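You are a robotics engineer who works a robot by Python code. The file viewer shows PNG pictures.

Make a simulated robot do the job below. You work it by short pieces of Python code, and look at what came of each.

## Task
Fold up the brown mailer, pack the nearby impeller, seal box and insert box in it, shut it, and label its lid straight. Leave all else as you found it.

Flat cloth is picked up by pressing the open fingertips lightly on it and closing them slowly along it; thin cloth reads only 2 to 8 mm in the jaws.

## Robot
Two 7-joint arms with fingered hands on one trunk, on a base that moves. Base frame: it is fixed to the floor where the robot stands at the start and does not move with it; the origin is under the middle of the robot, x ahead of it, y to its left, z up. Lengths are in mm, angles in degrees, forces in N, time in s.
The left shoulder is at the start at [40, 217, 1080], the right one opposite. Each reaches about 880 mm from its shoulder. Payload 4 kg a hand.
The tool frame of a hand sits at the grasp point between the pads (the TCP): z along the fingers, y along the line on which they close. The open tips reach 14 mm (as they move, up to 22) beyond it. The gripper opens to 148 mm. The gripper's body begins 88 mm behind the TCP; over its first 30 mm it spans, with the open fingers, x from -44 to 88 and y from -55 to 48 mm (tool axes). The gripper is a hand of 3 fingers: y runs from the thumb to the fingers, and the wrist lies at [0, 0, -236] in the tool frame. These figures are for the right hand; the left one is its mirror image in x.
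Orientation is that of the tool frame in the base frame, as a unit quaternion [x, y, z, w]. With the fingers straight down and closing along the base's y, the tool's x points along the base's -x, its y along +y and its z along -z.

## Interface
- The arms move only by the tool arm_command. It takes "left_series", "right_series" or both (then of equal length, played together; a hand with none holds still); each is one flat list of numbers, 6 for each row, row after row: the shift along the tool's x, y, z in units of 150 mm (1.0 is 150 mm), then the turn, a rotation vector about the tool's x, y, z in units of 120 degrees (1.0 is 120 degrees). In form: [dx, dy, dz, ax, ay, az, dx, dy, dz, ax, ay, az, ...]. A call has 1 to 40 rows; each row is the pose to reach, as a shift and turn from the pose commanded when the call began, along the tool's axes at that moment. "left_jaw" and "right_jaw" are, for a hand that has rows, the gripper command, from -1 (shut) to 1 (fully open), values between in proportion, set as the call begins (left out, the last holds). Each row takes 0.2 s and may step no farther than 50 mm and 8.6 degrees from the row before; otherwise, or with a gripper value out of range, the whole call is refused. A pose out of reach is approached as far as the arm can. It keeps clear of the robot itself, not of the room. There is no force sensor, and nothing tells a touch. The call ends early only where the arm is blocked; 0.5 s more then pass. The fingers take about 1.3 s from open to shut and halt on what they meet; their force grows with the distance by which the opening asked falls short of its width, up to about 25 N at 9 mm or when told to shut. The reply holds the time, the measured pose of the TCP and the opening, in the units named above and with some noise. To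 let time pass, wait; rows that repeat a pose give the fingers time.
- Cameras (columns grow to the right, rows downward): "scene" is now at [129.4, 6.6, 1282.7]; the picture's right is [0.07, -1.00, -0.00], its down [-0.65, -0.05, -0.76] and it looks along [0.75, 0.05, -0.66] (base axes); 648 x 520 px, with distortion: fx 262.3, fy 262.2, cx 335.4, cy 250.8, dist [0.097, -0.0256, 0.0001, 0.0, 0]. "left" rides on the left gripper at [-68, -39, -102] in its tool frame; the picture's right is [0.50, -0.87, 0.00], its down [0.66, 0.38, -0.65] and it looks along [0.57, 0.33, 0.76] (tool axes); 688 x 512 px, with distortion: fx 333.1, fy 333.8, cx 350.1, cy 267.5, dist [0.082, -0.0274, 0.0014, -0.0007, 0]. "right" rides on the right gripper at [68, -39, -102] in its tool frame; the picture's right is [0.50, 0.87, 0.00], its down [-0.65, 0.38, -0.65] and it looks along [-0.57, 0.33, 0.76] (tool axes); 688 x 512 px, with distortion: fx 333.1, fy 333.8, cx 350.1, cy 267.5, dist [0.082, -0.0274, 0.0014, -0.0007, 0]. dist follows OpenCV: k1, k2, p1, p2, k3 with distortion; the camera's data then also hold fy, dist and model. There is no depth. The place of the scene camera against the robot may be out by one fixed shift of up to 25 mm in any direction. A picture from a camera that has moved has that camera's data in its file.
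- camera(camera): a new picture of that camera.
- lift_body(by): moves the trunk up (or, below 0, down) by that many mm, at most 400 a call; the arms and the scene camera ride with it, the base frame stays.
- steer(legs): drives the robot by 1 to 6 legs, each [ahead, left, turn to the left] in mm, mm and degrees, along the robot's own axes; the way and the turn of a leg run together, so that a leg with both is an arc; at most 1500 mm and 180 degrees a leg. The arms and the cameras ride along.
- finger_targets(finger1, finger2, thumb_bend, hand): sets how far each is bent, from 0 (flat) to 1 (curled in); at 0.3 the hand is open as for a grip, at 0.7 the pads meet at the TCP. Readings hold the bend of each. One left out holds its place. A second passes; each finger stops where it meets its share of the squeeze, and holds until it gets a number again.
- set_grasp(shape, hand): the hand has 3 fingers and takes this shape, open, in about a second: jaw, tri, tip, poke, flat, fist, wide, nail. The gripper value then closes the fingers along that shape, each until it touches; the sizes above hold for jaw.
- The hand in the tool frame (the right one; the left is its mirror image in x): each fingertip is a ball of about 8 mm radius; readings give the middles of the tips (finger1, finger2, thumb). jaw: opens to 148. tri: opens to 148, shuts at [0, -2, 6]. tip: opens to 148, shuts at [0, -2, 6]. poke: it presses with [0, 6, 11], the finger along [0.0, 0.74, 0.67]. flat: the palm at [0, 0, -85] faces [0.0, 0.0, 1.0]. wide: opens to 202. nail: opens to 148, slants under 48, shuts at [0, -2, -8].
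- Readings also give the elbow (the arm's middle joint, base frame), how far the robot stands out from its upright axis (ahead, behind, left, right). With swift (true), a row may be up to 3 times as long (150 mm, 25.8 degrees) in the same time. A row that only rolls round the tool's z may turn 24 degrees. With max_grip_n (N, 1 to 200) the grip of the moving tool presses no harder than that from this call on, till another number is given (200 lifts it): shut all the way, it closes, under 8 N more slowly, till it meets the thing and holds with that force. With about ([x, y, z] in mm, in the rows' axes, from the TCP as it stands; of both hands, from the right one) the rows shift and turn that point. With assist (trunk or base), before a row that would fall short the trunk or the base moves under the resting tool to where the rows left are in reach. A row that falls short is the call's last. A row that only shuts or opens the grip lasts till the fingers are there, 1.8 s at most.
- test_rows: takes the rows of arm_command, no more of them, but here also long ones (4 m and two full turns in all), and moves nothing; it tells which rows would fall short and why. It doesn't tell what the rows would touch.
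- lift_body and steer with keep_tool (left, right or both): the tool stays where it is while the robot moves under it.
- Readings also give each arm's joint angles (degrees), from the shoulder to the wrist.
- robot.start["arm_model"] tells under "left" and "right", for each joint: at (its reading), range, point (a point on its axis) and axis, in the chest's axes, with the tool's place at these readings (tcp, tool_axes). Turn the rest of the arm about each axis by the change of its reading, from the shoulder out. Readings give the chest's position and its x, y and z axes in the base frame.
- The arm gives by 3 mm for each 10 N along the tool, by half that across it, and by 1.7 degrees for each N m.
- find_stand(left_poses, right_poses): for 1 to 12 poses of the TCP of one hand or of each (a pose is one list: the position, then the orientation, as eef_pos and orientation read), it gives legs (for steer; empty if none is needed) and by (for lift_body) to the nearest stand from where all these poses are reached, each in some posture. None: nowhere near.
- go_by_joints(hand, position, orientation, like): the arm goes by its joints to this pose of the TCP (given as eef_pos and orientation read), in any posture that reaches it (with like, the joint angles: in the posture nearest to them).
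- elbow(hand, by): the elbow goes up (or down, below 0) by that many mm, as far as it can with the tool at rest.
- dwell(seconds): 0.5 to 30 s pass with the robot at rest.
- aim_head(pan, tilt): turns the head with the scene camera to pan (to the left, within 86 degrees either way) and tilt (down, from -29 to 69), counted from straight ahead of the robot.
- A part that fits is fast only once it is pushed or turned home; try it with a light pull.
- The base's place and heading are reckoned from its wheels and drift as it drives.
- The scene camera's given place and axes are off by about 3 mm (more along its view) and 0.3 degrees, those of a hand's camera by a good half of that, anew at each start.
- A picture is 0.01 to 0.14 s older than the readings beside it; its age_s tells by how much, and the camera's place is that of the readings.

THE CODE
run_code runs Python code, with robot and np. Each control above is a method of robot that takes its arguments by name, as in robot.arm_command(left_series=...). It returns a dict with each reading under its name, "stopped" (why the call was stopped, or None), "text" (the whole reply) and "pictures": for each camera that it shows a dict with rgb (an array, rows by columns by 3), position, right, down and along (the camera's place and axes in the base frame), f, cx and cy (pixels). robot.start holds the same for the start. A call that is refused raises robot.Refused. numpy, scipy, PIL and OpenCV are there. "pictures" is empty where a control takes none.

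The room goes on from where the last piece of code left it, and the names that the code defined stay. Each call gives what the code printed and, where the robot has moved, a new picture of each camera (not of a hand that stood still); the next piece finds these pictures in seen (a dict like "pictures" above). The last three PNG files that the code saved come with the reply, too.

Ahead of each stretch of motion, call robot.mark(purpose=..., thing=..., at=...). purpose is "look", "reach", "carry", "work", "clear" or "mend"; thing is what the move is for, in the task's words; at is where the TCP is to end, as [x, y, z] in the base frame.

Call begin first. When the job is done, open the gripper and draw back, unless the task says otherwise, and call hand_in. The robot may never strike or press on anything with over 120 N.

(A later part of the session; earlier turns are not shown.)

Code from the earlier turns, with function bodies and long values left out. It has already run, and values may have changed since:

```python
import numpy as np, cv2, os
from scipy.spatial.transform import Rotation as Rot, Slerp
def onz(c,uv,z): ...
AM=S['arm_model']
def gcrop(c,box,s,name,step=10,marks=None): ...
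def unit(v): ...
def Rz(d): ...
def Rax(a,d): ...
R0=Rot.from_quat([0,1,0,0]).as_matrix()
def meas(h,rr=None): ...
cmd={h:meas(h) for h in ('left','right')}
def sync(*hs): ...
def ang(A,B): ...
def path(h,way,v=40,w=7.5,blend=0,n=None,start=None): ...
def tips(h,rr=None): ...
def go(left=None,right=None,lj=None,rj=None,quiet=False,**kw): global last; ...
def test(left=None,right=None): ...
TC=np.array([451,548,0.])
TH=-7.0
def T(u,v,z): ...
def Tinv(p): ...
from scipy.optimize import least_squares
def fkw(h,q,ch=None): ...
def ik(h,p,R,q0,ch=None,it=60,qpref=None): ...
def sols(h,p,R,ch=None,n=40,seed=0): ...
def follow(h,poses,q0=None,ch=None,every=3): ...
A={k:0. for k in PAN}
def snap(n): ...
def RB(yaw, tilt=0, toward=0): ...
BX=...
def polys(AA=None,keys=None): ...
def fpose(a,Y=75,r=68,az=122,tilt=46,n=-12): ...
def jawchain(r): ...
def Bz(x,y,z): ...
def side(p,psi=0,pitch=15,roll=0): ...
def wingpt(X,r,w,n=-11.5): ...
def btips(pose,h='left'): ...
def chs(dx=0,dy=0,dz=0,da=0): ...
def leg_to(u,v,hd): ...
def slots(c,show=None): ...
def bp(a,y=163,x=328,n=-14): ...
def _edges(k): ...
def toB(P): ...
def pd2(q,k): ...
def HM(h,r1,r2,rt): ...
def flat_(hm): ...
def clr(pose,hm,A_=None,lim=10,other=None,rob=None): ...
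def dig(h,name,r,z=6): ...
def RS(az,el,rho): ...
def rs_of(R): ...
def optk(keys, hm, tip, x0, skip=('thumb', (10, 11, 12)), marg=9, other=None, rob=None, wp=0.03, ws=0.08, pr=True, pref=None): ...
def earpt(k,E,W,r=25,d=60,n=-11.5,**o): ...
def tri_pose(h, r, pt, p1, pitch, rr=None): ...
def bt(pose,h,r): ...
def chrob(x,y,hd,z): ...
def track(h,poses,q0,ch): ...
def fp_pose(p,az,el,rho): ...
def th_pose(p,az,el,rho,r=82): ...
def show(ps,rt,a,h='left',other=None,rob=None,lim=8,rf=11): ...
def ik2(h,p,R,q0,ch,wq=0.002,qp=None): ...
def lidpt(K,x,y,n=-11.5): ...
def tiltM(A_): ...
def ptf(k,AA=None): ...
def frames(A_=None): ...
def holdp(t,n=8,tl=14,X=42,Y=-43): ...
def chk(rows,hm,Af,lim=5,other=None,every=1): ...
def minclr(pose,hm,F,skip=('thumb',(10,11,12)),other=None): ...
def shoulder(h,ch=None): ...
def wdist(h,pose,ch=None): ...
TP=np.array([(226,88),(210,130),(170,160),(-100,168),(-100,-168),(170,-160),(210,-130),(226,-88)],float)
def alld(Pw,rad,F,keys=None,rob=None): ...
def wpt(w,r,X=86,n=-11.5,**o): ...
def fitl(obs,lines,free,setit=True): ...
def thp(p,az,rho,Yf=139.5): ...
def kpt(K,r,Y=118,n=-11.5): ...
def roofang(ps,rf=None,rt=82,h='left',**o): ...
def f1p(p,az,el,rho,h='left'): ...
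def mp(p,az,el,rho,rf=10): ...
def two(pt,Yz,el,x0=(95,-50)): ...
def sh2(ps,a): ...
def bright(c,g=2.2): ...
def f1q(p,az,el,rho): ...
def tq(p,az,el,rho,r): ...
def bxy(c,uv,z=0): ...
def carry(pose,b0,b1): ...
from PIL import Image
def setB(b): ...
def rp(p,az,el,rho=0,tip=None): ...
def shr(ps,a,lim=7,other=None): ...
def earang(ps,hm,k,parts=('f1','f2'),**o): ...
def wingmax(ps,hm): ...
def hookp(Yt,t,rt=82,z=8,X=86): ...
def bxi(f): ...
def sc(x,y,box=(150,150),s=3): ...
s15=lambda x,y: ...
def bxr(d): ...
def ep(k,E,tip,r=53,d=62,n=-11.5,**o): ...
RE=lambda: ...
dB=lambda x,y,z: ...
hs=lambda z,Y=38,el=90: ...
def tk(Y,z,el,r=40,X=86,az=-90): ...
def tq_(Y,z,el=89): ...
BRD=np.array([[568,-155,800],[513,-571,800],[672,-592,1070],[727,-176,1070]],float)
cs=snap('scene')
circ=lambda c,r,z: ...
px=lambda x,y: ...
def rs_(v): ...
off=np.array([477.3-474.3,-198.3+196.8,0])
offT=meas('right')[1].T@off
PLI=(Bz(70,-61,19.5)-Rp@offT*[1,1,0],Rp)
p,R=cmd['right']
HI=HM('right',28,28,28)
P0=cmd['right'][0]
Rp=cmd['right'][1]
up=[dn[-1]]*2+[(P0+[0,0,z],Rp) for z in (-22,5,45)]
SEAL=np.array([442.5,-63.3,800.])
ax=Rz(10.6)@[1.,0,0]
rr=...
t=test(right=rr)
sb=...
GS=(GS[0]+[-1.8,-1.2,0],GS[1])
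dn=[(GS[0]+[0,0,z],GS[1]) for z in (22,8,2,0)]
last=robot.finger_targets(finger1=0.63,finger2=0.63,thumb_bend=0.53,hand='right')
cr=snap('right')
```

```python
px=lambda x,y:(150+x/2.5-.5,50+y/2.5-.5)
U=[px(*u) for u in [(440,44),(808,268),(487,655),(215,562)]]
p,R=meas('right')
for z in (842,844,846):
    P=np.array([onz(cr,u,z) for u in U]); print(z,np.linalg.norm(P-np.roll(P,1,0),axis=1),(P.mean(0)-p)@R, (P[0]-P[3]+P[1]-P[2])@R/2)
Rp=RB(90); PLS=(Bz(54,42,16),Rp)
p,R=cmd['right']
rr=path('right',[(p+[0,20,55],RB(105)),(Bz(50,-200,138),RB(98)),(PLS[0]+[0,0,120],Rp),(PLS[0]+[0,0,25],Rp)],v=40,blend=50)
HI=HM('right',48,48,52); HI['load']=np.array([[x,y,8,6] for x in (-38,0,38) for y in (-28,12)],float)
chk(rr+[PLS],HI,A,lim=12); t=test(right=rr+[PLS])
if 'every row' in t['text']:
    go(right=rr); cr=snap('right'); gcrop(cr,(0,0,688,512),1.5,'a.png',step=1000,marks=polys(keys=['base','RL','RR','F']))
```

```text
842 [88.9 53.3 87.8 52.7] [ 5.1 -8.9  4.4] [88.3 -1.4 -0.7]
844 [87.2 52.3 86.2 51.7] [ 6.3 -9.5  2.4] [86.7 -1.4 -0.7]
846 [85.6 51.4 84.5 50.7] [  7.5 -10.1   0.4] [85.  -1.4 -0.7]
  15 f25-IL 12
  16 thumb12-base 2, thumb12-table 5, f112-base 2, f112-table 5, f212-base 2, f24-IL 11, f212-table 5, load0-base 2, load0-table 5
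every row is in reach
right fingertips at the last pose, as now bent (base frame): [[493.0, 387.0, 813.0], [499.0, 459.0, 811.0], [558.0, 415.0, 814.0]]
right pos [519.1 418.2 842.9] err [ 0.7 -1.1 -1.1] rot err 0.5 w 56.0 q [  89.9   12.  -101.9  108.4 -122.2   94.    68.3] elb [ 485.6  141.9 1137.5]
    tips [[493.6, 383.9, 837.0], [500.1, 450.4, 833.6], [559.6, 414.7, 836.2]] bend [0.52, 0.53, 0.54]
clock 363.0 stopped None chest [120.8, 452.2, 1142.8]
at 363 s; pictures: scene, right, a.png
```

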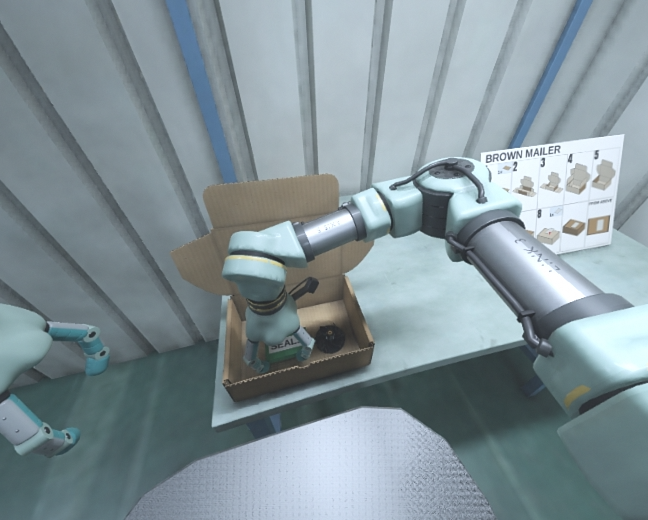

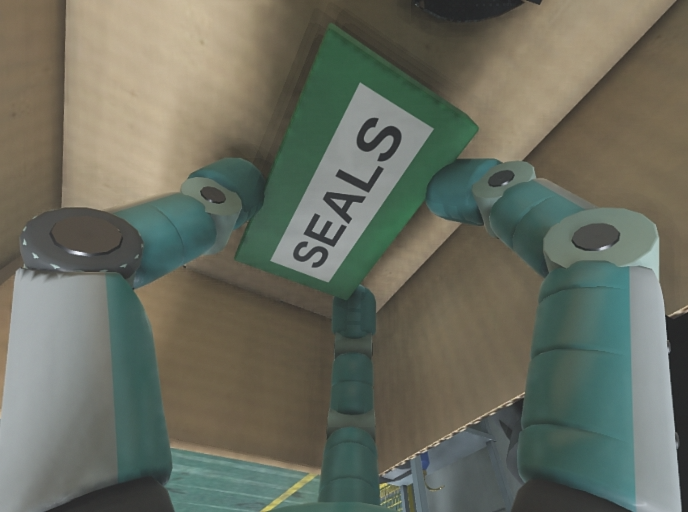

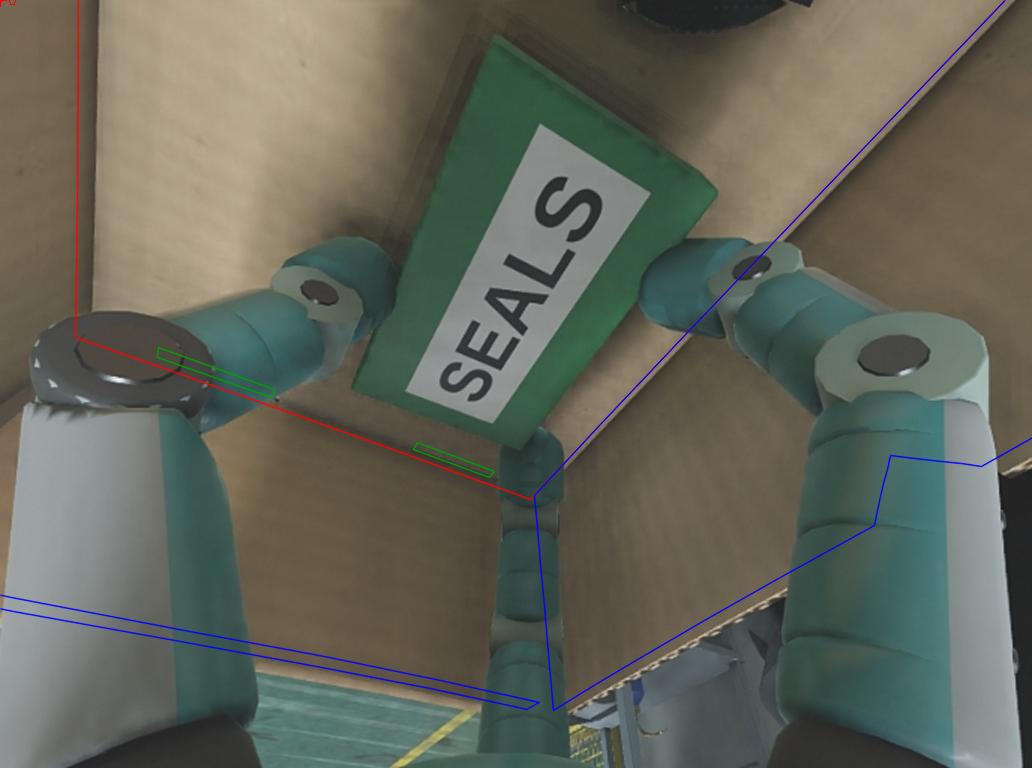

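```python
P0=cmd['right'][0]; Rp=cmd['right'][1]
dn=[(P0-[0,0,z],Rp) for z in (11,18,22,24)]
go(right=dn,quiet=True); print(toB(meas('right')[0]))
robot.mark(purpose='clear',thing='seal box',at=(P0+[0,0,110]).tolist())
up=[dn[-1]]*2+[(P0+[0,0,z],Rp) for z in (-14,15,55,90)]+[(P0+dB(-8,-25,118),Rp)]
go(right=up,rj=0.24)
cr=snap('right'); gcrop(cr,(0,0,688,512),1.5,'a.png',step=1000,marks=polys(keys=['base']))
ims=[snap('scene') for _ in range(8)]
cs=dict(ims[0]); cs['rgb']=np.mean([c['rgb'] for c in ims],0).astype(np.uint8)
gcrop(cs,(400,150,500,240),10,'b.png',step=10)
```

```text
[54.1 41.6 18.3]
right pos [509.5 393.5 963.3] err [ 1.8 -1.8  1.3] rot err 0.5 w 94.9 q [ 102.6   16.9  -94.   113.1 -111.   102.5   63.2] elb [ 469.1  113.9 1220. ]
    tips [[477.9, 350.3, 957.2], [487.7, 442.7, 957.7], [563.4, 387.5, 957.6]] bend [0.45, 0.45, 0.44]
clock 367.3 stopped None chest [120.6, 451.8, 1142.8]
at 367 s; pictures: scene, right, a.png, b.png
```

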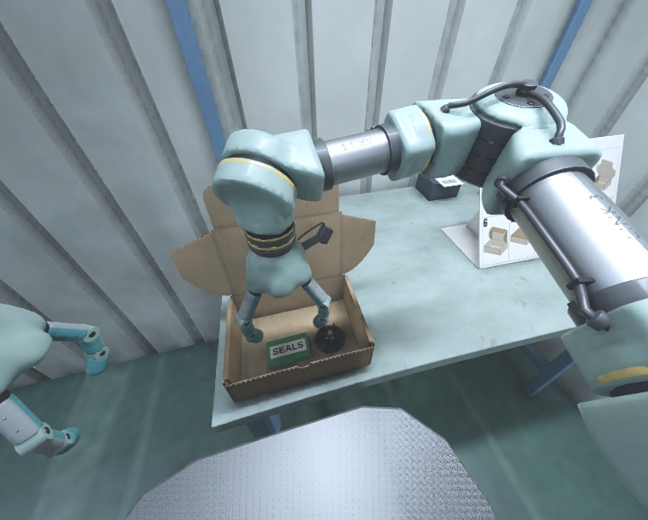

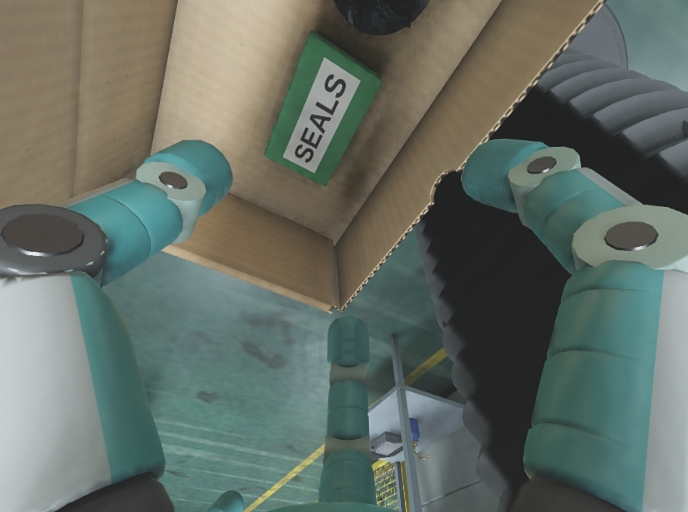

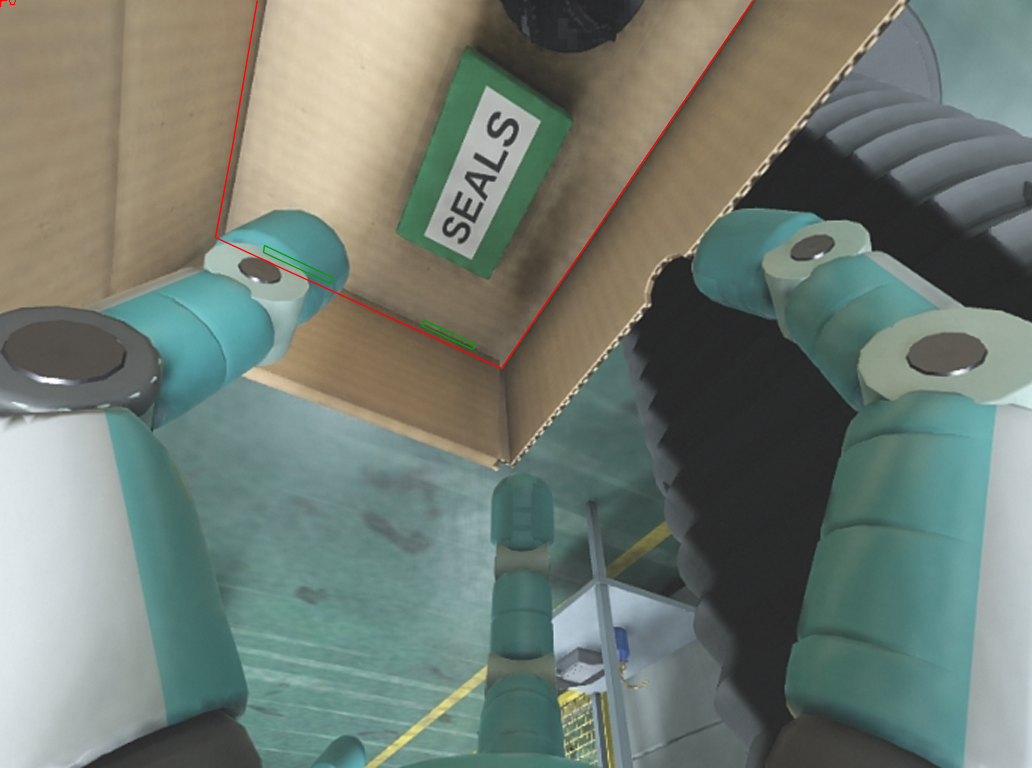

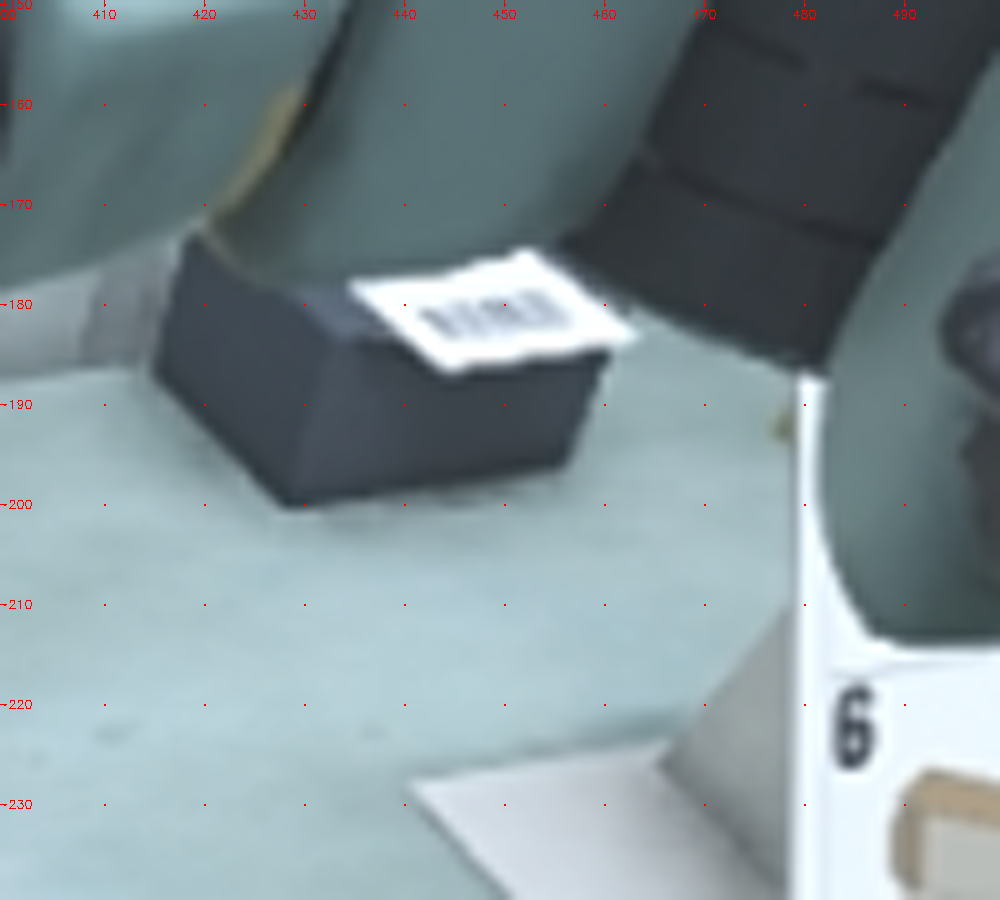

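```python
px=lambda x,y:(400+x/10-.5,150+y/10-.5)
f=lambda u,z:np.round(Tinv(onz(cs,px(*u),z))).tolist()
print('disp bottom',[f(u,800) for u in [(152,372),(286,510),(566,467)]])
for z in (855,860,865): print('disp top',z,[f(u,z) for u in [(188,232),(332,340),(612,352)]],'label',[f(u,z) for u in [(447,373),(638,336)]])
print('yellow',[f((775,430),z) for z in (800,810,818)])
print('plate',[f(u,802) for u in [(410,782),(660,765)]])
gcrop(cs,(440,240,648,520),4,'a.png',step=20)
print(seen.keys()); print(robot.start['pictures'].keys())
c0=robot.start['pictures']['scene']; gcrop(c0,(324,0,648,520),2,'b.png',step=20)
```

```text
disp bottom [[675.0, -721.0, 800.0], [565.0, -721.0, 800.0], [565.0, -837.0, 800.0]]
disp top 855 [[684.0, -728.0, 855.0], [590.0, -738.0, 855.0], [554.0, -829.0, 855.0]] label [[556.0, -765.0, 855.0], [562.0, -845.0, 855.0]]
disp top 860 [[675.0, -722.0, 860.0], [582.0, -732.0, 860.0], [546.0, -822.0, 860.0]] label [[548.0, -758.0, 860.0], [554.0, -838.0, 860.0]]
disp top 865 [[666.0, -716.0, 865.0], [573.0, -726.0, 865.0], [538.0, -815.0, 865.0]] label [[541.0, -752.0, 865.0], [546.0, -831.0, 865.0]]
yellow [[568.0, -928.0, 800.0], [554.0, -914.0, 810.0], [542.0, -902.0, 818.0]]
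plate [[398.0, -674.0, 802.0], [386.0, -757.0, 802.0]]
dict_keys(['scene', 'right', 'left'])
dict_keys(['scene', 'right', 'left'])
at 367 s; pictures: a.png, b.png
```

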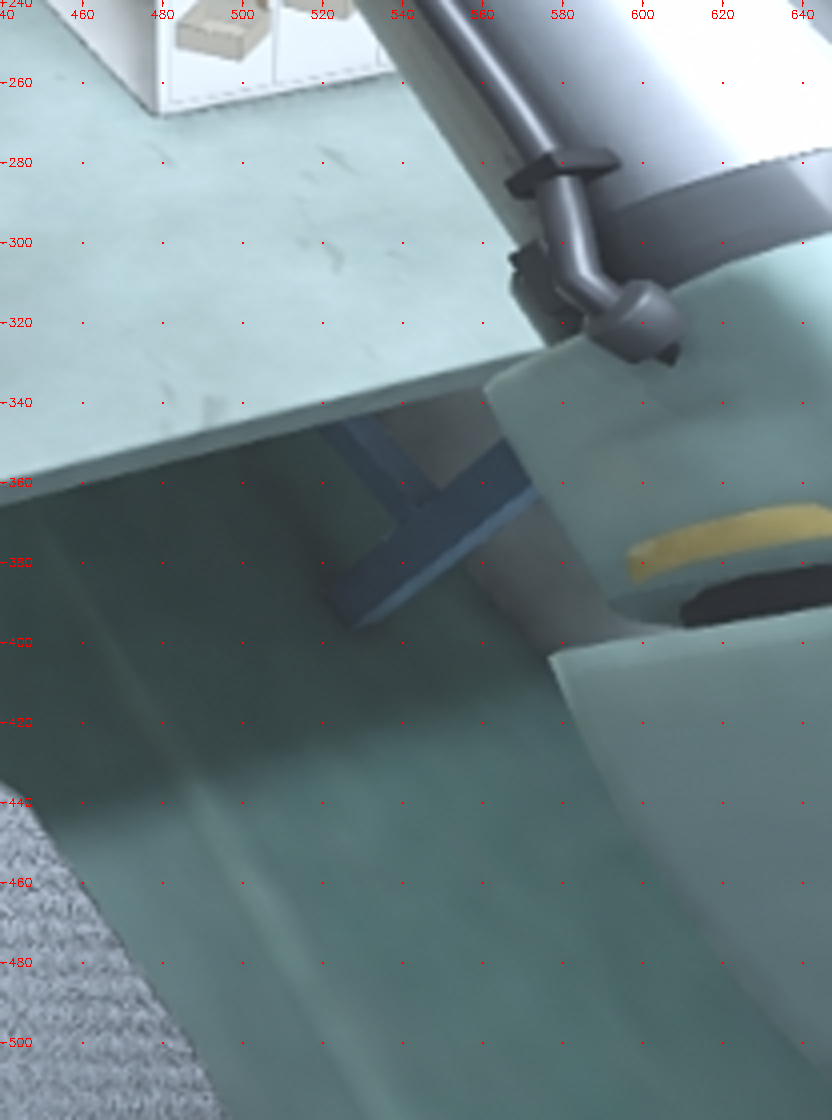

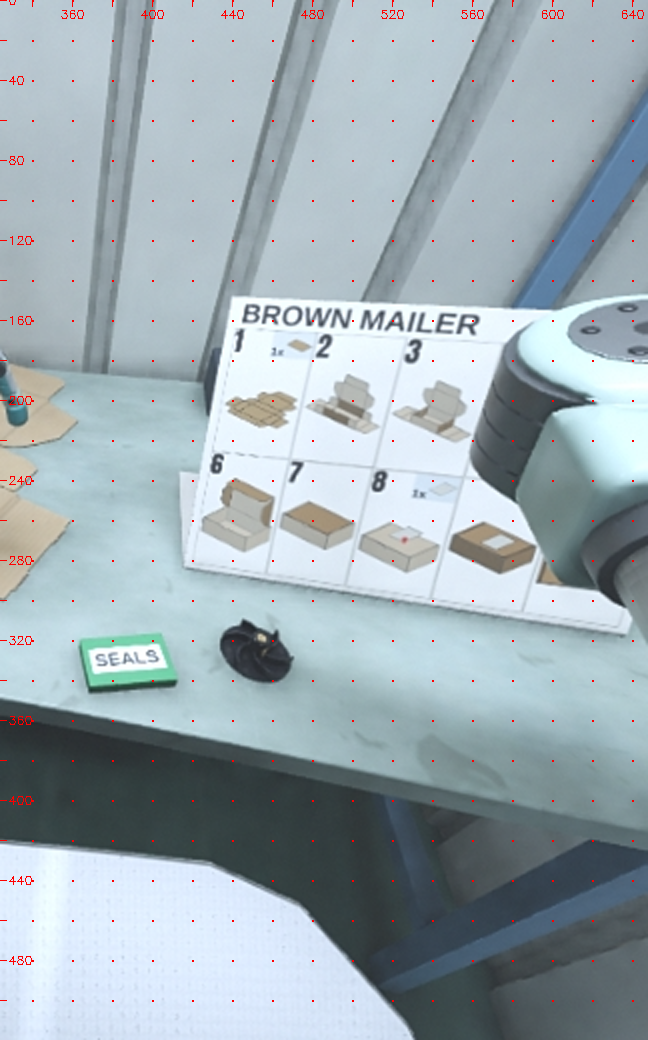

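```python
print('wall',[np.round(Tinv(onz(cs,u,0))).tolist() for u in [(557,380),(577,402),(537,358)]],'leg',[np.round(Tinv(onz(cs,u,0))).tolist() for u in [(528,397),(521,388)]])
print('wall0',[np.round(Tinv(onz(c0,u,0))).tolist() for u in [(568,500),(590,518),(542,440)]])
print(last['stands out'],last['trunk travel left (down, up)'],last['robot x, y, heading'],Tinv(list(last['robot x, y, heading'][:2])+[0]))
for h in ['left','right']:
    pts=fkw(h,last[h+'_joint angles'])[2]; print(h,np.round([Tinv(p) for p in pts]).tolist(),np.round(np.linalg.norm(np.diff(pts,axis=0),axis=1)))
def RT_(yaw,tilt=0,toward=0): return Rax(Rz(TH+toward+90)@np.array([1.,0,0]),tilt)@Rz(TH+yaw)@R0
for hnd in ['right','left']:
    q_=list(Rot.from_matrix(RT_(180)).as_quat())
    r_=robot.find_stand(**{hnd+'_poses':[T(565,-970,815).tolist()+q_,T(565,-970,1150).tolist()+q_]}); print(hnd,r_['text'])
```

```text
wall [[91.0, -1319.0, 0.0], [-5.0, -1323.0, 0.0], [199.0, -1316.0, 0.0]] leg [[57.0, -1132.0, 0.0], [96.0, -1131.0, 0.0]]
wall0 [[74.0, -1321.0, 0.0], [40.0, -1372.0, 0.0], [242.0, -1303.0, 0.0]]
[479.0, 276.0, 579.0, 349.0] [-315.0, 191.0] [113.1, 452.0, -6.6] [-323.7 -136.5    0. ]
left [[-283.0, 12.0, 1143.0], [-284.0, 82.0, 1143.0], [-226.0, 175.0, 1150.0], [-68.0, 377.0, 1175.0], [-29.0, 295.0, 1198.0], [-5.0, 110.0, 1230.0], [-5.0, 110.0, 1175.0]] [ 70. 110. 257.  94. 189.  55.]
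right [[-280.0, -281.0, 1144.0], [-279.0, -351.0, 1144.0], [-177.0, -382.0, 1167.0], [71.0, -425.0, 1220.0], [92.0, -333.0, 1218.0], [73.0, -146.0, 1202.0], [73.0, -146.0, 1147.0]] [ 70. 110. 257.  94. 189.  55.]
right legs: None
by: None
left legs: None
by: None
at 367 s; pictures: scene
```

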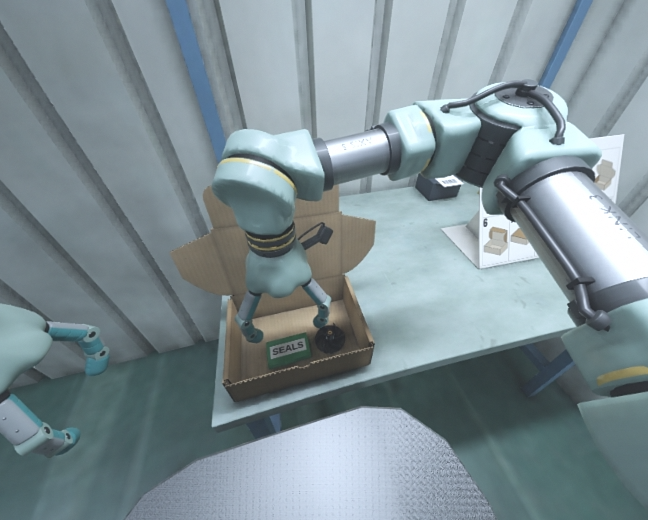

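```python
def chT(u,v,hd,z=1143):
    p=T(u,v,0); return np.array([p[0],p[1],z])+Rz(TH+hd)@[5.5,0,0],Rz(TH+hd)
BT=np.array([Tinv(p) for p in BRD])
def dboard(Pw):
    P=np.array([Tinv(p) for p in Pw]); o=BT[0]; e1=np.array([0,-1.,0]); e2=unit(BT[3]-BT[0]); n=np.cross(e1,e2); q=P-o
    a=q@e1; b=q@e2; return np.sqrt(np.maximum(np.maximum(-a,a-422),0)**2+np.maximum(np.maximum(-b,b-316),0)**2+(q@n)**2)
def armsph(pts):
    o=[]
    for a,b,r in [(pts[1],pts[2],65),(pts[2],pts[3],60),(pts[3],pts[4],65),(pts[4],pts[5],52)]:
        o+=[np.r_[a+(b-a)*s,r] for s in np.linspace(0,1,6)]
    o+=[np.r_[pts[3],72],np.r_[pts[5],62]]
    return np.array(o)
def bclr(pts,pose=None,hm=None):
    S_=armsph(pts); d=(dboard(S_[:,:3])-S_[:,3]).min()
    if pose is None: return round(d)
    n,P,rad=flat_(hm); return round(d),round((dboard(P@pose[1].T+pose[0])-rad).min())
for hd,u,v in [(90,-195,-850),(80,-215,-850),(70,-232,-880)]:
    ch=chT(u,v,hd,1200); print(hd,np.round(Tinv(fkw('right',last['right_joint angles'],ch)[2][1])))
    for q,el,m in sols('right',T(590,-965,815),RT_(270),ch,n=40):
        if q[5]>0 and el[2]>1150: print('   ',np.round(q),np.round(Tinv(el)),round(m),bclr(fkw('right',q,ch)[2]))
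print([np.round(Tinv(onz(cr,u,0))).tolist() for u in [(395,335),(445,350),(247,510)]])
```

```text
90 [  21. -810. 1201.]
    [ 83.  89. 139.  50.  41.  69. 120.] [ 386. -824. 1180.] 8 40
    [ 75.  89. 146.  50.  42.  70. 120.] [ 386. -823. 1179.] 1 39
80 [   5. -848. 1201.]
70 [ -15. -916. 1201.]
[[-791.0, 856.0, 0.0], [-1092.0, 822.0, 0.0], [-1135.0, 3959.0, 0.0]]
at 367 s; pictures: none, as the robot has not moved
```

```python
def ikb(h,p,R,ch,q0,want=90,wq=0.0005):
    lo,hi=np.array(AM[h]['range']).T; q0=np.clip(np.array(q0,float),lo+1,hi-1)
    def res(q):
        pp,RR_,pts,_=fkw(h,q,ch); m=np.maximum(15-np.minimum(q-lo,hi-q),0); S_=armsph(pts); d=dboard(S_[:,:3])-S_[:,3]
        return np.r_[(pp-p),2*np.degrees(Rot.from_matrix(R@RR_.T).as_rotvec()),wq*(q-q0),0.05*m,0.01*np.maximum(want-d,0)]
    s=least_squares(res,q0,bounds=(lo,hi),x_scale=30,max_nfev=60); q=s.x; pp,RR_,pts,_=fkw(h,q,ch)
    return q,np.linalg.norm(pp-p)+ang(R,RR_),np.minimum(q-lo,hi-q).min(),pts
import time; t0=time.time()
for h,sg,q0 in [('right',1,[110,70,-125,70,-105,90,-20]),('left',-1,[110,70,-125,70,-105,90,20])]:
  for hd,u,v in [(90,-195,-900),(75,-224,-900)]:
    if h=='left': v=-850
    for cz in (1145,1240,1330):
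        ch=chT(u,v,sg*hd,cz)
        for tl in (0,10):
            best=None
            for psi in (90,270,180):
                q,e,m,pts=ikb(h,T(585,-965,815),RT_(psi,tl,180),ch,q0)
                if e<1: print(h,hd,cz,'tilt',tl,'psi',psi,np.round(q),'m',round(m),'elb',np.round(Tinv(pts[3])),'clr',bclr(pts)); break
            else: print(h,hd,cz,tl,'none',round(e))
print(time.time()-t0)
```

```text
right 90 1145 tilt 0 psi 90 [  30.  110. -122.   63.  -13.   52.  -24.] m 25 elb [ 372. -925. 1227.] clr 79
right 90 1145 tilt 10 psi 90 [  42.  119. -119.   77.  -36.   32.    0.] m 28 elb [ 353. -974. 1251.] clr 78
right 90 1240 tilt 0 psi 90 [  89.  113. -146.   53.  -62.   57.   -3.] m 1 elb [ 363. -990. 1218.] clr 67
right 90 1240 tilt 10 psi 90 [  77.  116. -140.   68.  -64.   34.   16.] m 7 elb [  357. -1005.  1251.] clr 77
right 90 1330 tilt 0 psi 90 [-17.  74. -98.  28.  17.  58. -36.] m 26 elb [ 364. -901. 1210.] clr 63
right 90 1330 tilt 10 psi 90 [   4.   82. -122.   53. -110.  -36.  143.] m 25 elb [ 378. -870. 1251.] clr 86
right 75 1145 tilt 0 psi 90 [-30. 107. -54.  55. -21.  58. -17.] m 36 elb [ 354. -956. 1208.] clr 59
right 75 1145 tilt 10 psi 90 [-23. 112. -63.  71. -11.  34. -12.] m 35 elb [ 346. -954. 1244.] clr 73
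right 75 1240 tilt 0 psi 90 [  67.   87. -133.   43.  -47.   59.   -8.] m 14 elb [ 354. -983. 1207.] clr 57
right 75 1240 tilt 10 psi 90 [ -1.  95. -68.  62. -49.  34.  11.] m 52 elb [  352. -1001.  1247.] clr 75
right 75 1330 0 none 4
right 75 1330 tilt 10 psi 90 [  45.   78. -132.   44.  -13.   32.  -11.] m 15 elb [ 350. -954. 1248.] clr 76
left 90 1145 tilt 0 psi 90 [-10. 108. -71.  65. -26.  51.   2.] m 39 elb [ 378. -915. 1231.] clr 84
left 90 1145 tilt 10 psi 90 [  5. 112. -77.  79. -47.  33.  29.] m 35 elb [ 373. -888. 1254.] clr 87
left 90 1240 tilt 0 psi 90 [  47.   94. -112.   55.  -52.   52.   14.] m 35 elb [ 389. -883. 1232.] clr 87
left 90 1240 tilt 10 psi 90 [  51.   99. -112.   71.  -75.   37.   42.] m 35 elb [ 387. -858. 1252.] clr 89
left 90 1330 tilt 0 psi 90 [  30.   77. -118.   34.  -17.   52.   -5.] m 29 elb [ 371. -933. 1228.] clr 79
left 90 1330 tilt 10 psi 90 [  45.   83. -128.   55.  -29.   25.   18.] m 19 elb [ 382. -924. 1271.] clr 94
left 75 1145 tilt 0 psi 90 [ 110.   79. -147.   49.  -82.   77.   15.] m 0 elb [ 363. -830. 1152.] clr 9
left 75 1145 tilt 10 psi 90 [ 116.   88. -139.   67. -109.   75.   34.] m 8 elb [ 359. -778. 1140.] clr -3
left 75 1240 tilt 0 psi 90 [  76.   70. -138.   35.  -55.   66.    7.] m 9 elb [ 356. -879. 1185.] clr 41
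left 75 1240 tilt 10 psi 90 [  87.   78. -137.   57.  -81.   50.   36.] m 10 elb [ 362. -834. 1214.] clr 57
left 75 1330 0 none 9
left 75 1330 tilt 10 psi 90 [  61.   64. -133.   36.  -46.   42.   19.] m 14 elb [ 343. -890. 1226.] clr 61
29.03574800491333
at 367 s; pictures: none, as the robot has not moved
```

```python
def robframe(p):
    rx,ry,rh=last['robot x, y, heading']; return (np.array(p)-[rx,ry,0])@Rz(rh)
def fromrob(p):
    rx,ry,rh=last['robot x, y, heading']; return Rz(rh)@np.array(p,float)+[rx,ry,0]
def legs_to(goals,st_=None):
    rx,ry,rh=st_ or last['robot x, y, heading']; L=[]; tr=[]
    for u,v,hd in goals:
        hd=hd+TH; d=T(u,v,0)-[rx,ry,0]; th=hd-rh; x=np.radians(th)/2
        b=Rz(-(rh+th/2))@d/(np.sin(x)/x if abs(x)>1e-6 else 1); L.append([round(float(b[0]),1),round(float(b[1]),1),round(float(th),1)])
        p=np.array([rx,ry,0.])
        for i in range(40):
            p=p+Rz(rh+th*(i+.5)/40)@b/40
            if i%4==3: tr.append((p[0],p[1],rh+th*(i+1)/40))
        rx,ry,rh=p[0],p[1],hd
    return L,tr
def simdrive(tr,dz,poses,qs,hms):
    r0=last['robot x, y, heading']; Fr=frames(A); worst={}
    for x,y,hd in tr:
        Q=Rz(hd-r0[2]); mv=lambda P:(P-[r0[0],r0[1],0])@Q.T+[x,y,dz]; o={}
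        o['trunk']=-max(Tinv(Rz(hd)@[a,b,0]+[x,y,0])[0] for a,b in TP)
        o['leg']=min(np.linalg.norm(Tinv([x,y,0])[:2]-l) for l in ([75,-1140],[75,-52]))-276-30
        for h in ('left','right'):
            n,P,rad=flat_(hms[h]); S_=armsph(fkw(h,qs[h])[2]); W=mv(np.vstack([P@poses[h][1].T+poses[h][0],S_[:,:3]])); rad=np.r_[rad,S_[:,3]]
            D_=alld(W,rad,Fr); o[h+' box']=min(v.min() for k,v in D_.items() if k not in('trunk',)); o[h+' board']=(dboard(W)-rad).min(); o[h+' wall']=min(Tinv(w)[1]-r+1318 for w,r in zip(W,rad))
        for k,v in o.items():
            if k not in worst or v<worst[k][0]: worst[k]=(round(v),np.round(Tinv([x,y,0])[:2]).tolist(),round(hd-TH))
    for k,v in worst.items(): print('  ',k,v)
RTK=(fromrob([335,-235,975]),cmd['right'][1])
rr=path('right',[RTK],v=40); t=test(right=rr); qr=follow('right',rr,every=9)
L,tr=legs_to([(-345,-400,-80),(-250,-720,-90)]); print(L)
simdrive(tr,115,{'left':cmd['left'],'right':RTK},{'left':last['left_joint angles'],'right':qr},{'left':HM('left',42,42,42),'right':HM('right',55,55,55)})
```

```text
every row is in reach
right fingertips at the last pose, as now bent (base frame): [[388.0, 137.0, 969.0], [398.0, 229.0, 969.0], [473.0, 174.0, 969.0]]
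0 [492.9 359.5 964.2] q [ 103.   23.  -94.  119. -111.  102.   63.] e 0 0 elb [ 457.   83. 1219.] wr [ 493.  360. 1200.]
5 [418.9 180.1 975. ] q [ 110.   57.  -99.  138. -110.  106.   46.] e 0 0 elb [ 311.  -78. 1216.] wr [ 419.  180. 1211.]
[[165.6, -234.9, -80.4], [327.5, 66.8, -10.0]]
   trunk (39, [-286.0, -243.0], -32)
   leg (90, [-297.0, -187.0], -16)
   left box (62, [-286.0, -272.0], -40)
   left board (169, [-250.0, -720.0], -90)
   left wall (209, [-250.0, -720.0], -90)
   right box (198, [-309.0, -161.0], -8)
   right board (338, [-297.0, -187.0], -16)
   right wall (187, [-250.0, -720.0], -90)
at 367 s; pictures: scene
```

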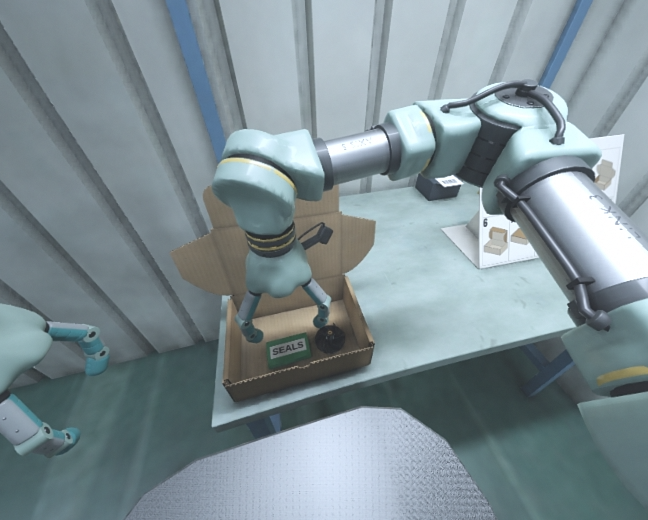

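```python
robot.mark(purpose='clear',thing='seal box',at=RTK[0].tolist())
go(right=rr,quiet=True)
robot.mark(purpose='reach',thing='insert box',at=T(585,-965,815).tolist())
last=robot.lift_body(by=115); sync()
robot.mark(purpose='look',thing='floor on the way to the insert box',at=cmd['left'][0].tolist())
last=robot.aim_head(pan=-84,tilt=35); print(last['stands out'],last['chest position'])
```

```text
[413.0, 276.0, 578.0, 573.0] [118.8, 450.1, 1258.9]
at 374 s; pictures: scene, right, left
```

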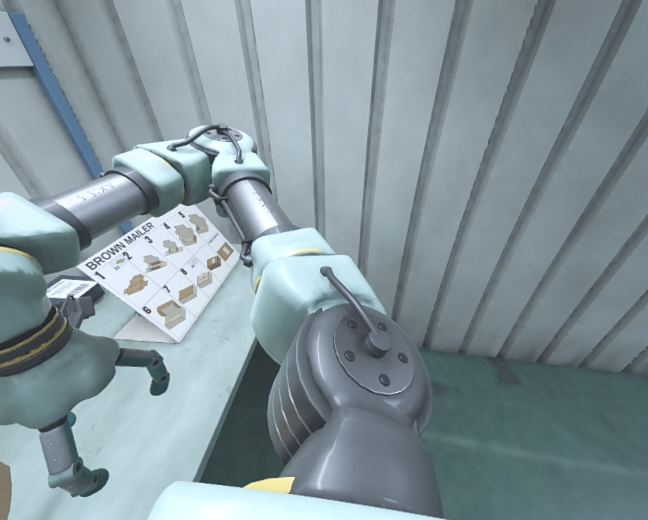

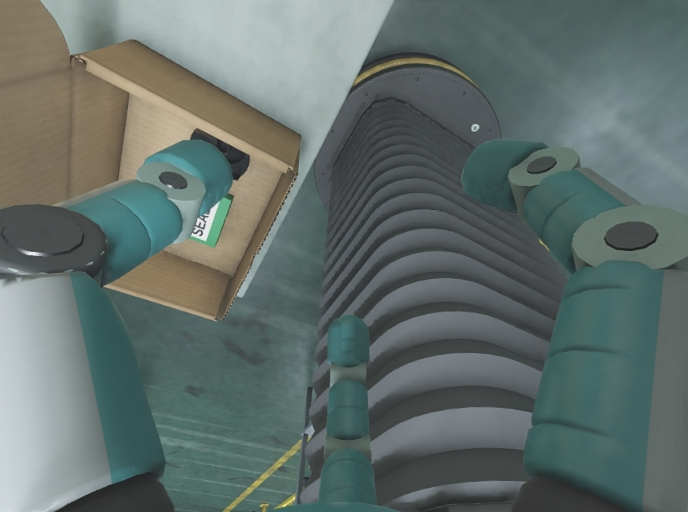

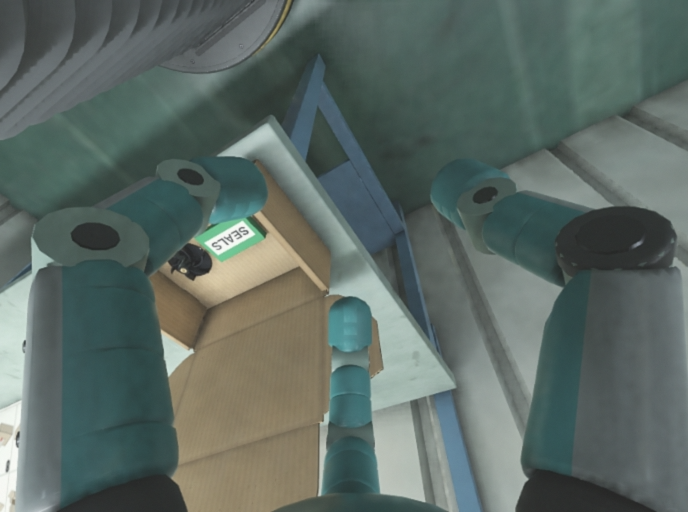

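```python
L,tr=legs_to([(-365,-400,-80),(-222,-785,-90)]); print(L)
simdrive(tr,0,{h:cmd[h] for h in cmd},{h:last[h+'_joint angles'] for h in cmd},{'left':HM('left',42,42,42),'right':HM('right',55,55,55)})
last=robot.aim_head(pan=45,tilt=48)
robot.mark(purpose='reach',thing='insert box',at=T(585,-965,815).tolist())
last=robot.steer(legs=L); sync(); print(last['text'][:300]); print(last['robot x, y, heading'],Tinv(list(last['robot x, y, heading'][:2])+[0]))
```

```text
[[148.9, -248.8, -80.4], [396.5, 109.0, -10.0]]
   trunk (47, [-294.0, -247.0], -32)
   leg (94, [-301.0, -190.0], -16)
   left box (74, [-296.0, -276.0], -40)
   left board (162, [-222.0, -785.0], -90)
   left wall (143, [-222.0, -785.0], -90)
   right box (199, [-310.0, -162.0], -8)
   right board (338, [-301.0, -190.0], -16)
   right wall (121, [-222.0, -785.0], -90)
clock: 383.1
left_eef_pos: [380.5, -552.9, 1106.4]
left_orientation: [-0.682, 0.731, -0.001, 0.002]
left_gripper_width: 67.6
left_shape: jaw
left_bend: [0.51, 0.52, 0.52]
left_fingertips: [[-36.4, 20.8, 5.9], [37.1, 21.0, 5.5], [0.4, -42.5, 6.6]]
left_joint angles: [96.5, 57.6, -76.9, 138.9, -117.0,
[156.9, -210.6, -94.1] [-199.5 -788.8    0. ]
at 383 s; pictures: scene, right, left
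```

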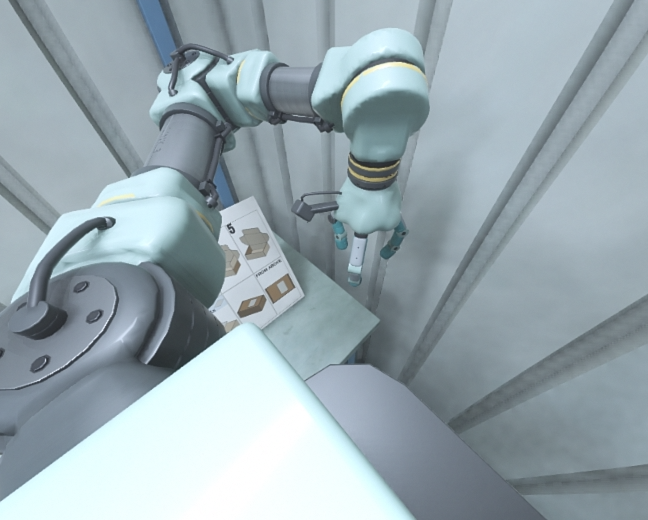

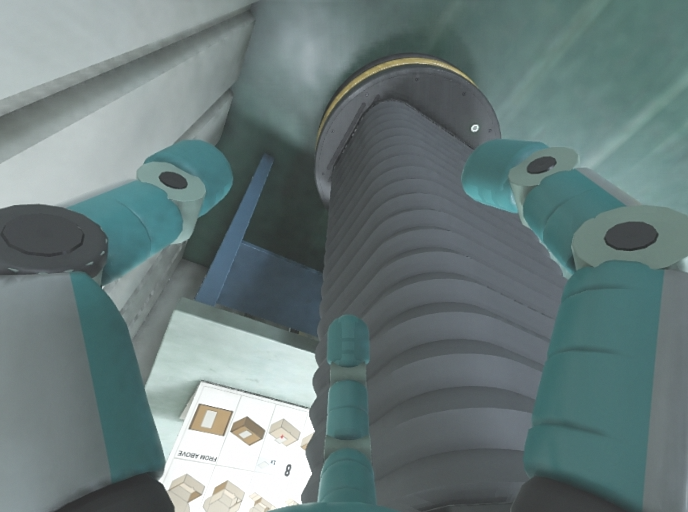

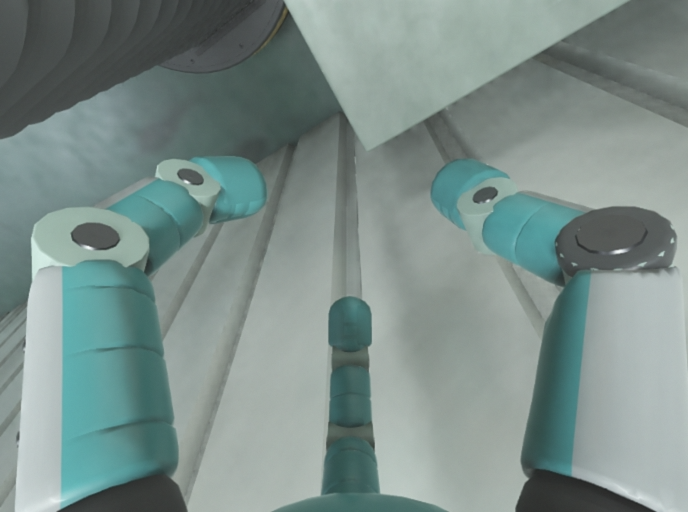

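```python
print(last['stopped'],last['stands out'])
cl=snap('left'); cr=snap('right'); cs=snap('scene')
f=lambda c,u,z:np.round(Tinv(onz(c,u,z)),1).tolist()
print('left cam: corner',f(cl,(367,151),800),'front edge',f(cl,(286,2),800),'end edge',f(cl,(628,2),800))
print('scene corner',f(cs,(380,320),800),'front',f(cs,(340,363),800),'board br',f(cs,(304,296),800),'bottom',f(cs,(263,327),800),'top right',f(cs,(253,196),1070))
print('right cam board br',f(cr,(201,382),800),f(cr,(308,408),800),'corner',f(cr,(174,309),800),f(cr,(310,352),800))
gcrop(cr,(150,360,320,512),6,'a.png',step=1000)
```

```text
None [414.0, 276.0, 578.0, 573.0]
left cam: corner [46.8, -1187.8, 800.0] front edge [37.4, -1026.6, 800.0] end edge [322.2, -1174.6, 800.0]
scene corner [40.3, -1187.1, 800.0] front [31.5, -1035.1, 800.0] board br [233.5, -1082.7, 800.0] bottom [231.1, -948.8, 800.0] top right [376.1, -1075.9, 1070.0]
right cam board br [248.5, -1080.6, 800.0] [231.6, -830.8, 800.0] corner [44.2, -1190.3, 800.0] [32.0, -935.6, 800.0]
at 383 s; pictures: a.png
```

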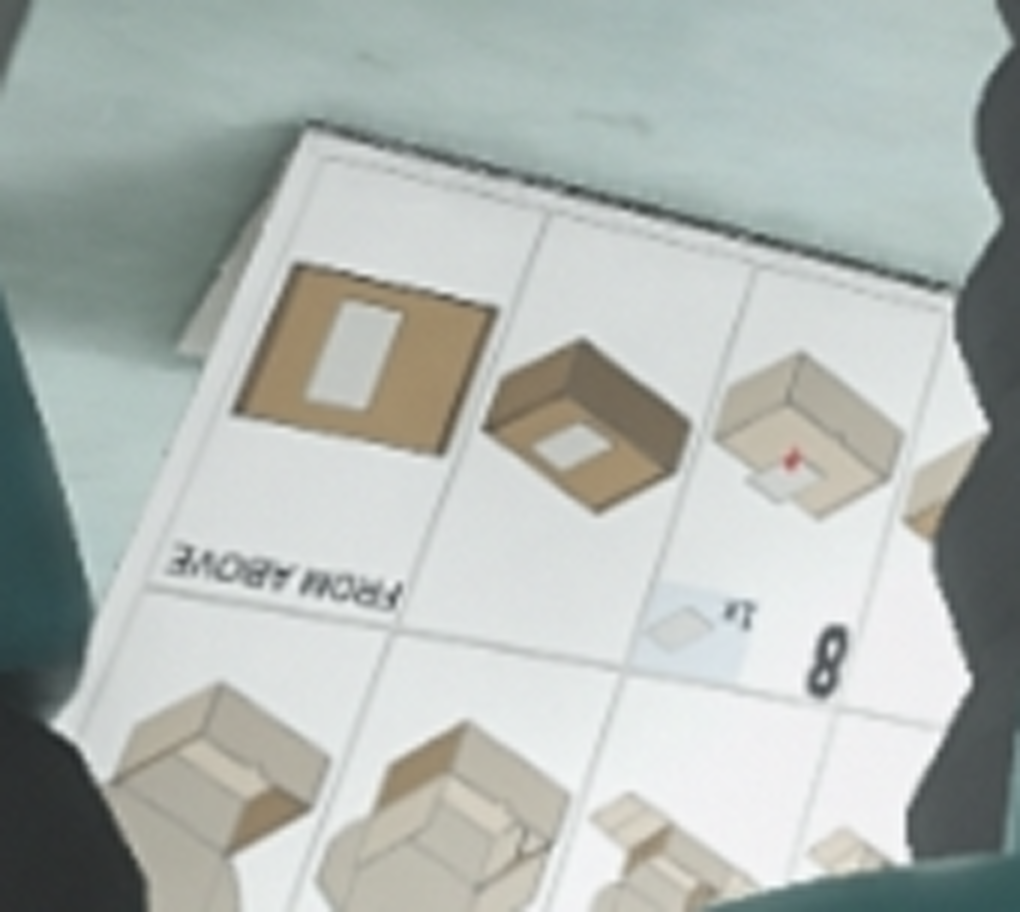

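```python
def reframe(TCn,THn):
    global TC,TH,BRD
    o=Tinv(BX['o']); a=BX['a']-TH; Bt=[Tinv(p) for p in BRD]
    TC=np.array(TCn,float); TH=THn; BX['o']=T(*o); BX['a']=a+TH; BRD=np.array([T(*p) for p in Bt])
cor=onz(cl,(367,151),800); e1=onz(cl,(286,2),800); e2=onz(cl,(628,2),800)
a1=np.degrees(np.arctan2(*(e1-cor)[[1,0]]))-90; a2=np.degrees(np.arctan2(*(e2-cor)[[1,0]])); print(a1,a2)
THn=(a1+a2)/2; reframe(cor*[1,1,0]-Rz(THn)@[0,-1205,0],THn)
print(TC,TH,'robot',Tinv(list(last['robot x, y, heading'][:2])+[0]),last['robot x, y, heading'][2]-TH)
print('board br',f(cr,(201,381),800),f(cr,(308,407),800),f(cs,(304,296),800),'top',f(cs,(253,196),1070))
Hm=cv2.getPerspectiveTransform(np.float32([(445,456),(232,411),(293,262),(499,308)]),np.float32([(0,0),(262,0),(262,178),(0,178)]))
print(cv2.perspectiveTransform(np.float32([[(367,412),(306,398),(346,298),(405,312)]]),Hm))
ims=[snap('right') for _ in range(8)]; c_=dict(ims[0]); c_['rgb']=np.mean([c['rgb'] for c in ims],0).astype(np.uint8)
big=gcrop(c_,(150,360,320,512),6,None,step=1000)
Hm2=cv2.getPerspectiveTransform(np.float32([(445,456),(232,411),(293,262),(499,308)]),np.float32([(0,0),(262,0),(262,178),(0,178)])*2+[60,160])  if False else cv2.getPerspectiveTransform(np.float32([(445,456),(232,411),(293,262),(499,308)]),np.float32(np.array([(0,0),(262,0),(262,178),(0,178)])*1.2+[1050,220]))
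Image.fromarray(cv2.warpPerspective(big,Hm2,(1450,600),flags=cv2.INTER_CUBIC)).save('a.png')
```

```text
-3.6474993231258708 -4.261110211519862
[435.8 565.5   0. ] -3.954304767322866 robot [-224.8 -793.5    0. ] -90.14569523267713
board br [203.2, -1109.7, 800.0] [199.1, -860.4, 800.0] [192.0, -1110.0, 800.0] top [334.8, -1110.8, 1070.0]
[[[109.   29.8]
  [184.7  30.9]
  [184.3 150.8]
  [109.3 149.7]]]
at 383 s; pictures: a.png
```

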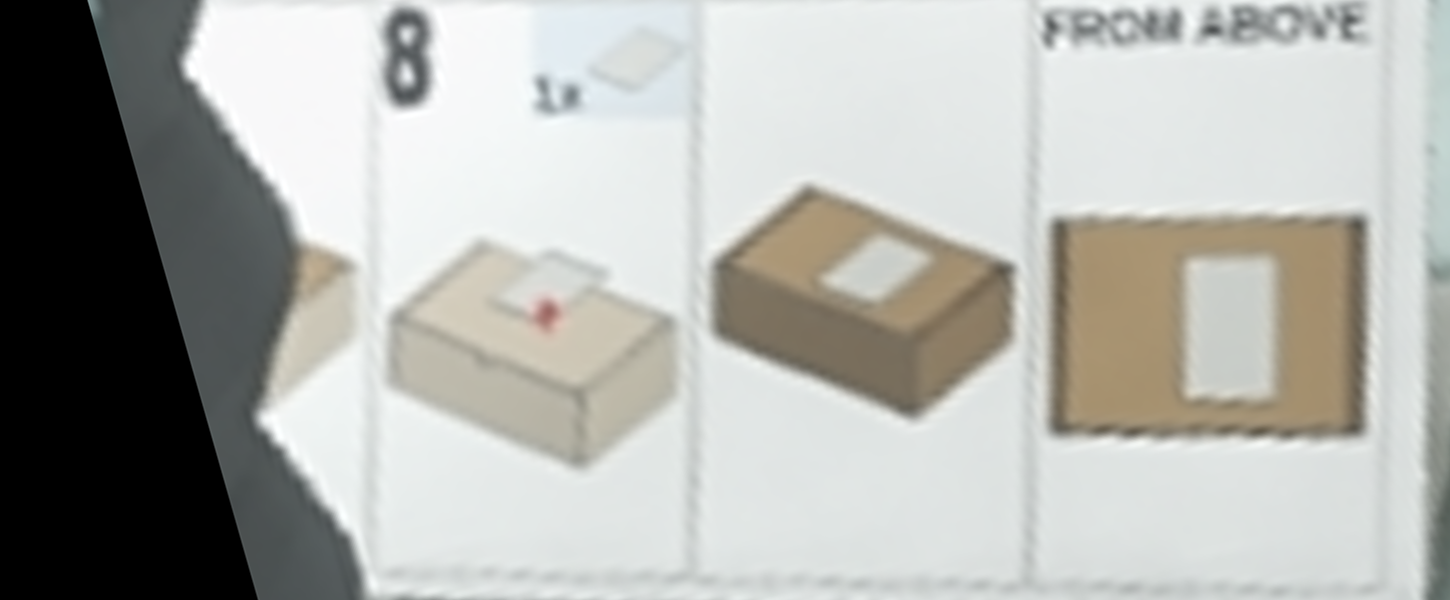

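```python
print(np.round(Tinv(cmd['left'][0])),np.round(Tinv(last['left_elbow'])))
HL=HM('left',62,62,62)
ll=path('left',[(T(200,-1070,1138),RT_(90,4,180)),(T(440,-990,1138),RT_(90,10,180)),(T(510,-975,1040),RT_(90,8,180))],v=42,blend=60)
t=test(left=ll); q=np.array(last['left_joint angles'])
for i,ps in enumerate(ll):
    q,e,a,pts=ik('left',*ps,q)
    print(i,np.round(Tinv(ps[0])),np.round(q),round(e),np.round(Tinv(pts[3])),bclr(pts,ps,HL))
```

```text
[   22. -1120.  1106.] [  286. -1055.  1292.]
every row is in reach
left fingertips at the last pose, as now bent (base frame): [[858.0, -404.0, 1033.0], [853.0, -476.0, 1033.0], [918.0, -445.0, 1042.0]]
0 [   59. -1109.  1113.] [  99.   65.  -79.  139. -117.  126.  122.] 0 [  313. -1017.  1293.] (156, 218)
1 [   97. -1099.  1120.] [ 102.   72.  -80.  139. -118.  129.  113.] 0 [ 333. -976. 1294.] (153, 190)
2 [  134. -1088.  1126.] [ 105.   78.  -82.  137. -121.  133.  103.] 0 [ 347. -936. 1291.] (149, 162)
3 [  172. -1078.  1132.] [ 109.   84.  -85.  135. -126.  139.   90.] 0 [ 356. -899. 1284.] (141, 133)
4 [  210. -1066.  1136.] [ 112.   90.  -86.  133. -133.  146.   77.] 0 [ 361. -866. 1274.] (131, 103)
5 [  247. -1054.  1138.] [ 112.   94.  -85.  130. -142.  153.   62.] 0 [ 362. -837. 1262.] (119, 78)
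6 [  285. -1042.  1138.] [ 110.   99.  -82.  126. -151.  159.   49.] 0 [ 361. -810. 1254.] (111, 62)
7 [  322. -1029.  1138.] [ 106.  103.  -79.  122. -156.  159.   39.] 0 [ 359. -786. 1251.] (108, 65)
8 [  360. -1017.  1138.] [ 103.  106.  -76.  117. -157.  157.   31.] 0 [ 355. -766. 1251.] (108, 58)
9 [  397. -1004.  1137.] [ 101.  108.  -75.  112. -158.  154.   26.] 0 [ 352. -752. 1251.] (108, 48)
10 [ 433. -993. 1126.] [ 102.  110.  -78.  106. -158.  148.   22.] 0 [ 350. -742. 1246.] (103, 53)
11 [ 464. -985. 1103.] [ 106.  111.  -84.  101. -157.  141.   21.] 0 [ 348. -737. 1234.] (91, 65)
12 [ 487. -980. 1072.] [ 111.  112.  -92.   96. -154.  134.   21.] 0 [ 346. -736. 1220.] (78, 79)
13 [ 510. -975. 1040.] [ 115.  112.  -99.   90. -152.  127.   20.] 0 [ 345. -738. 1208.] (66, 99)
at 383 s; pictures: scene
```

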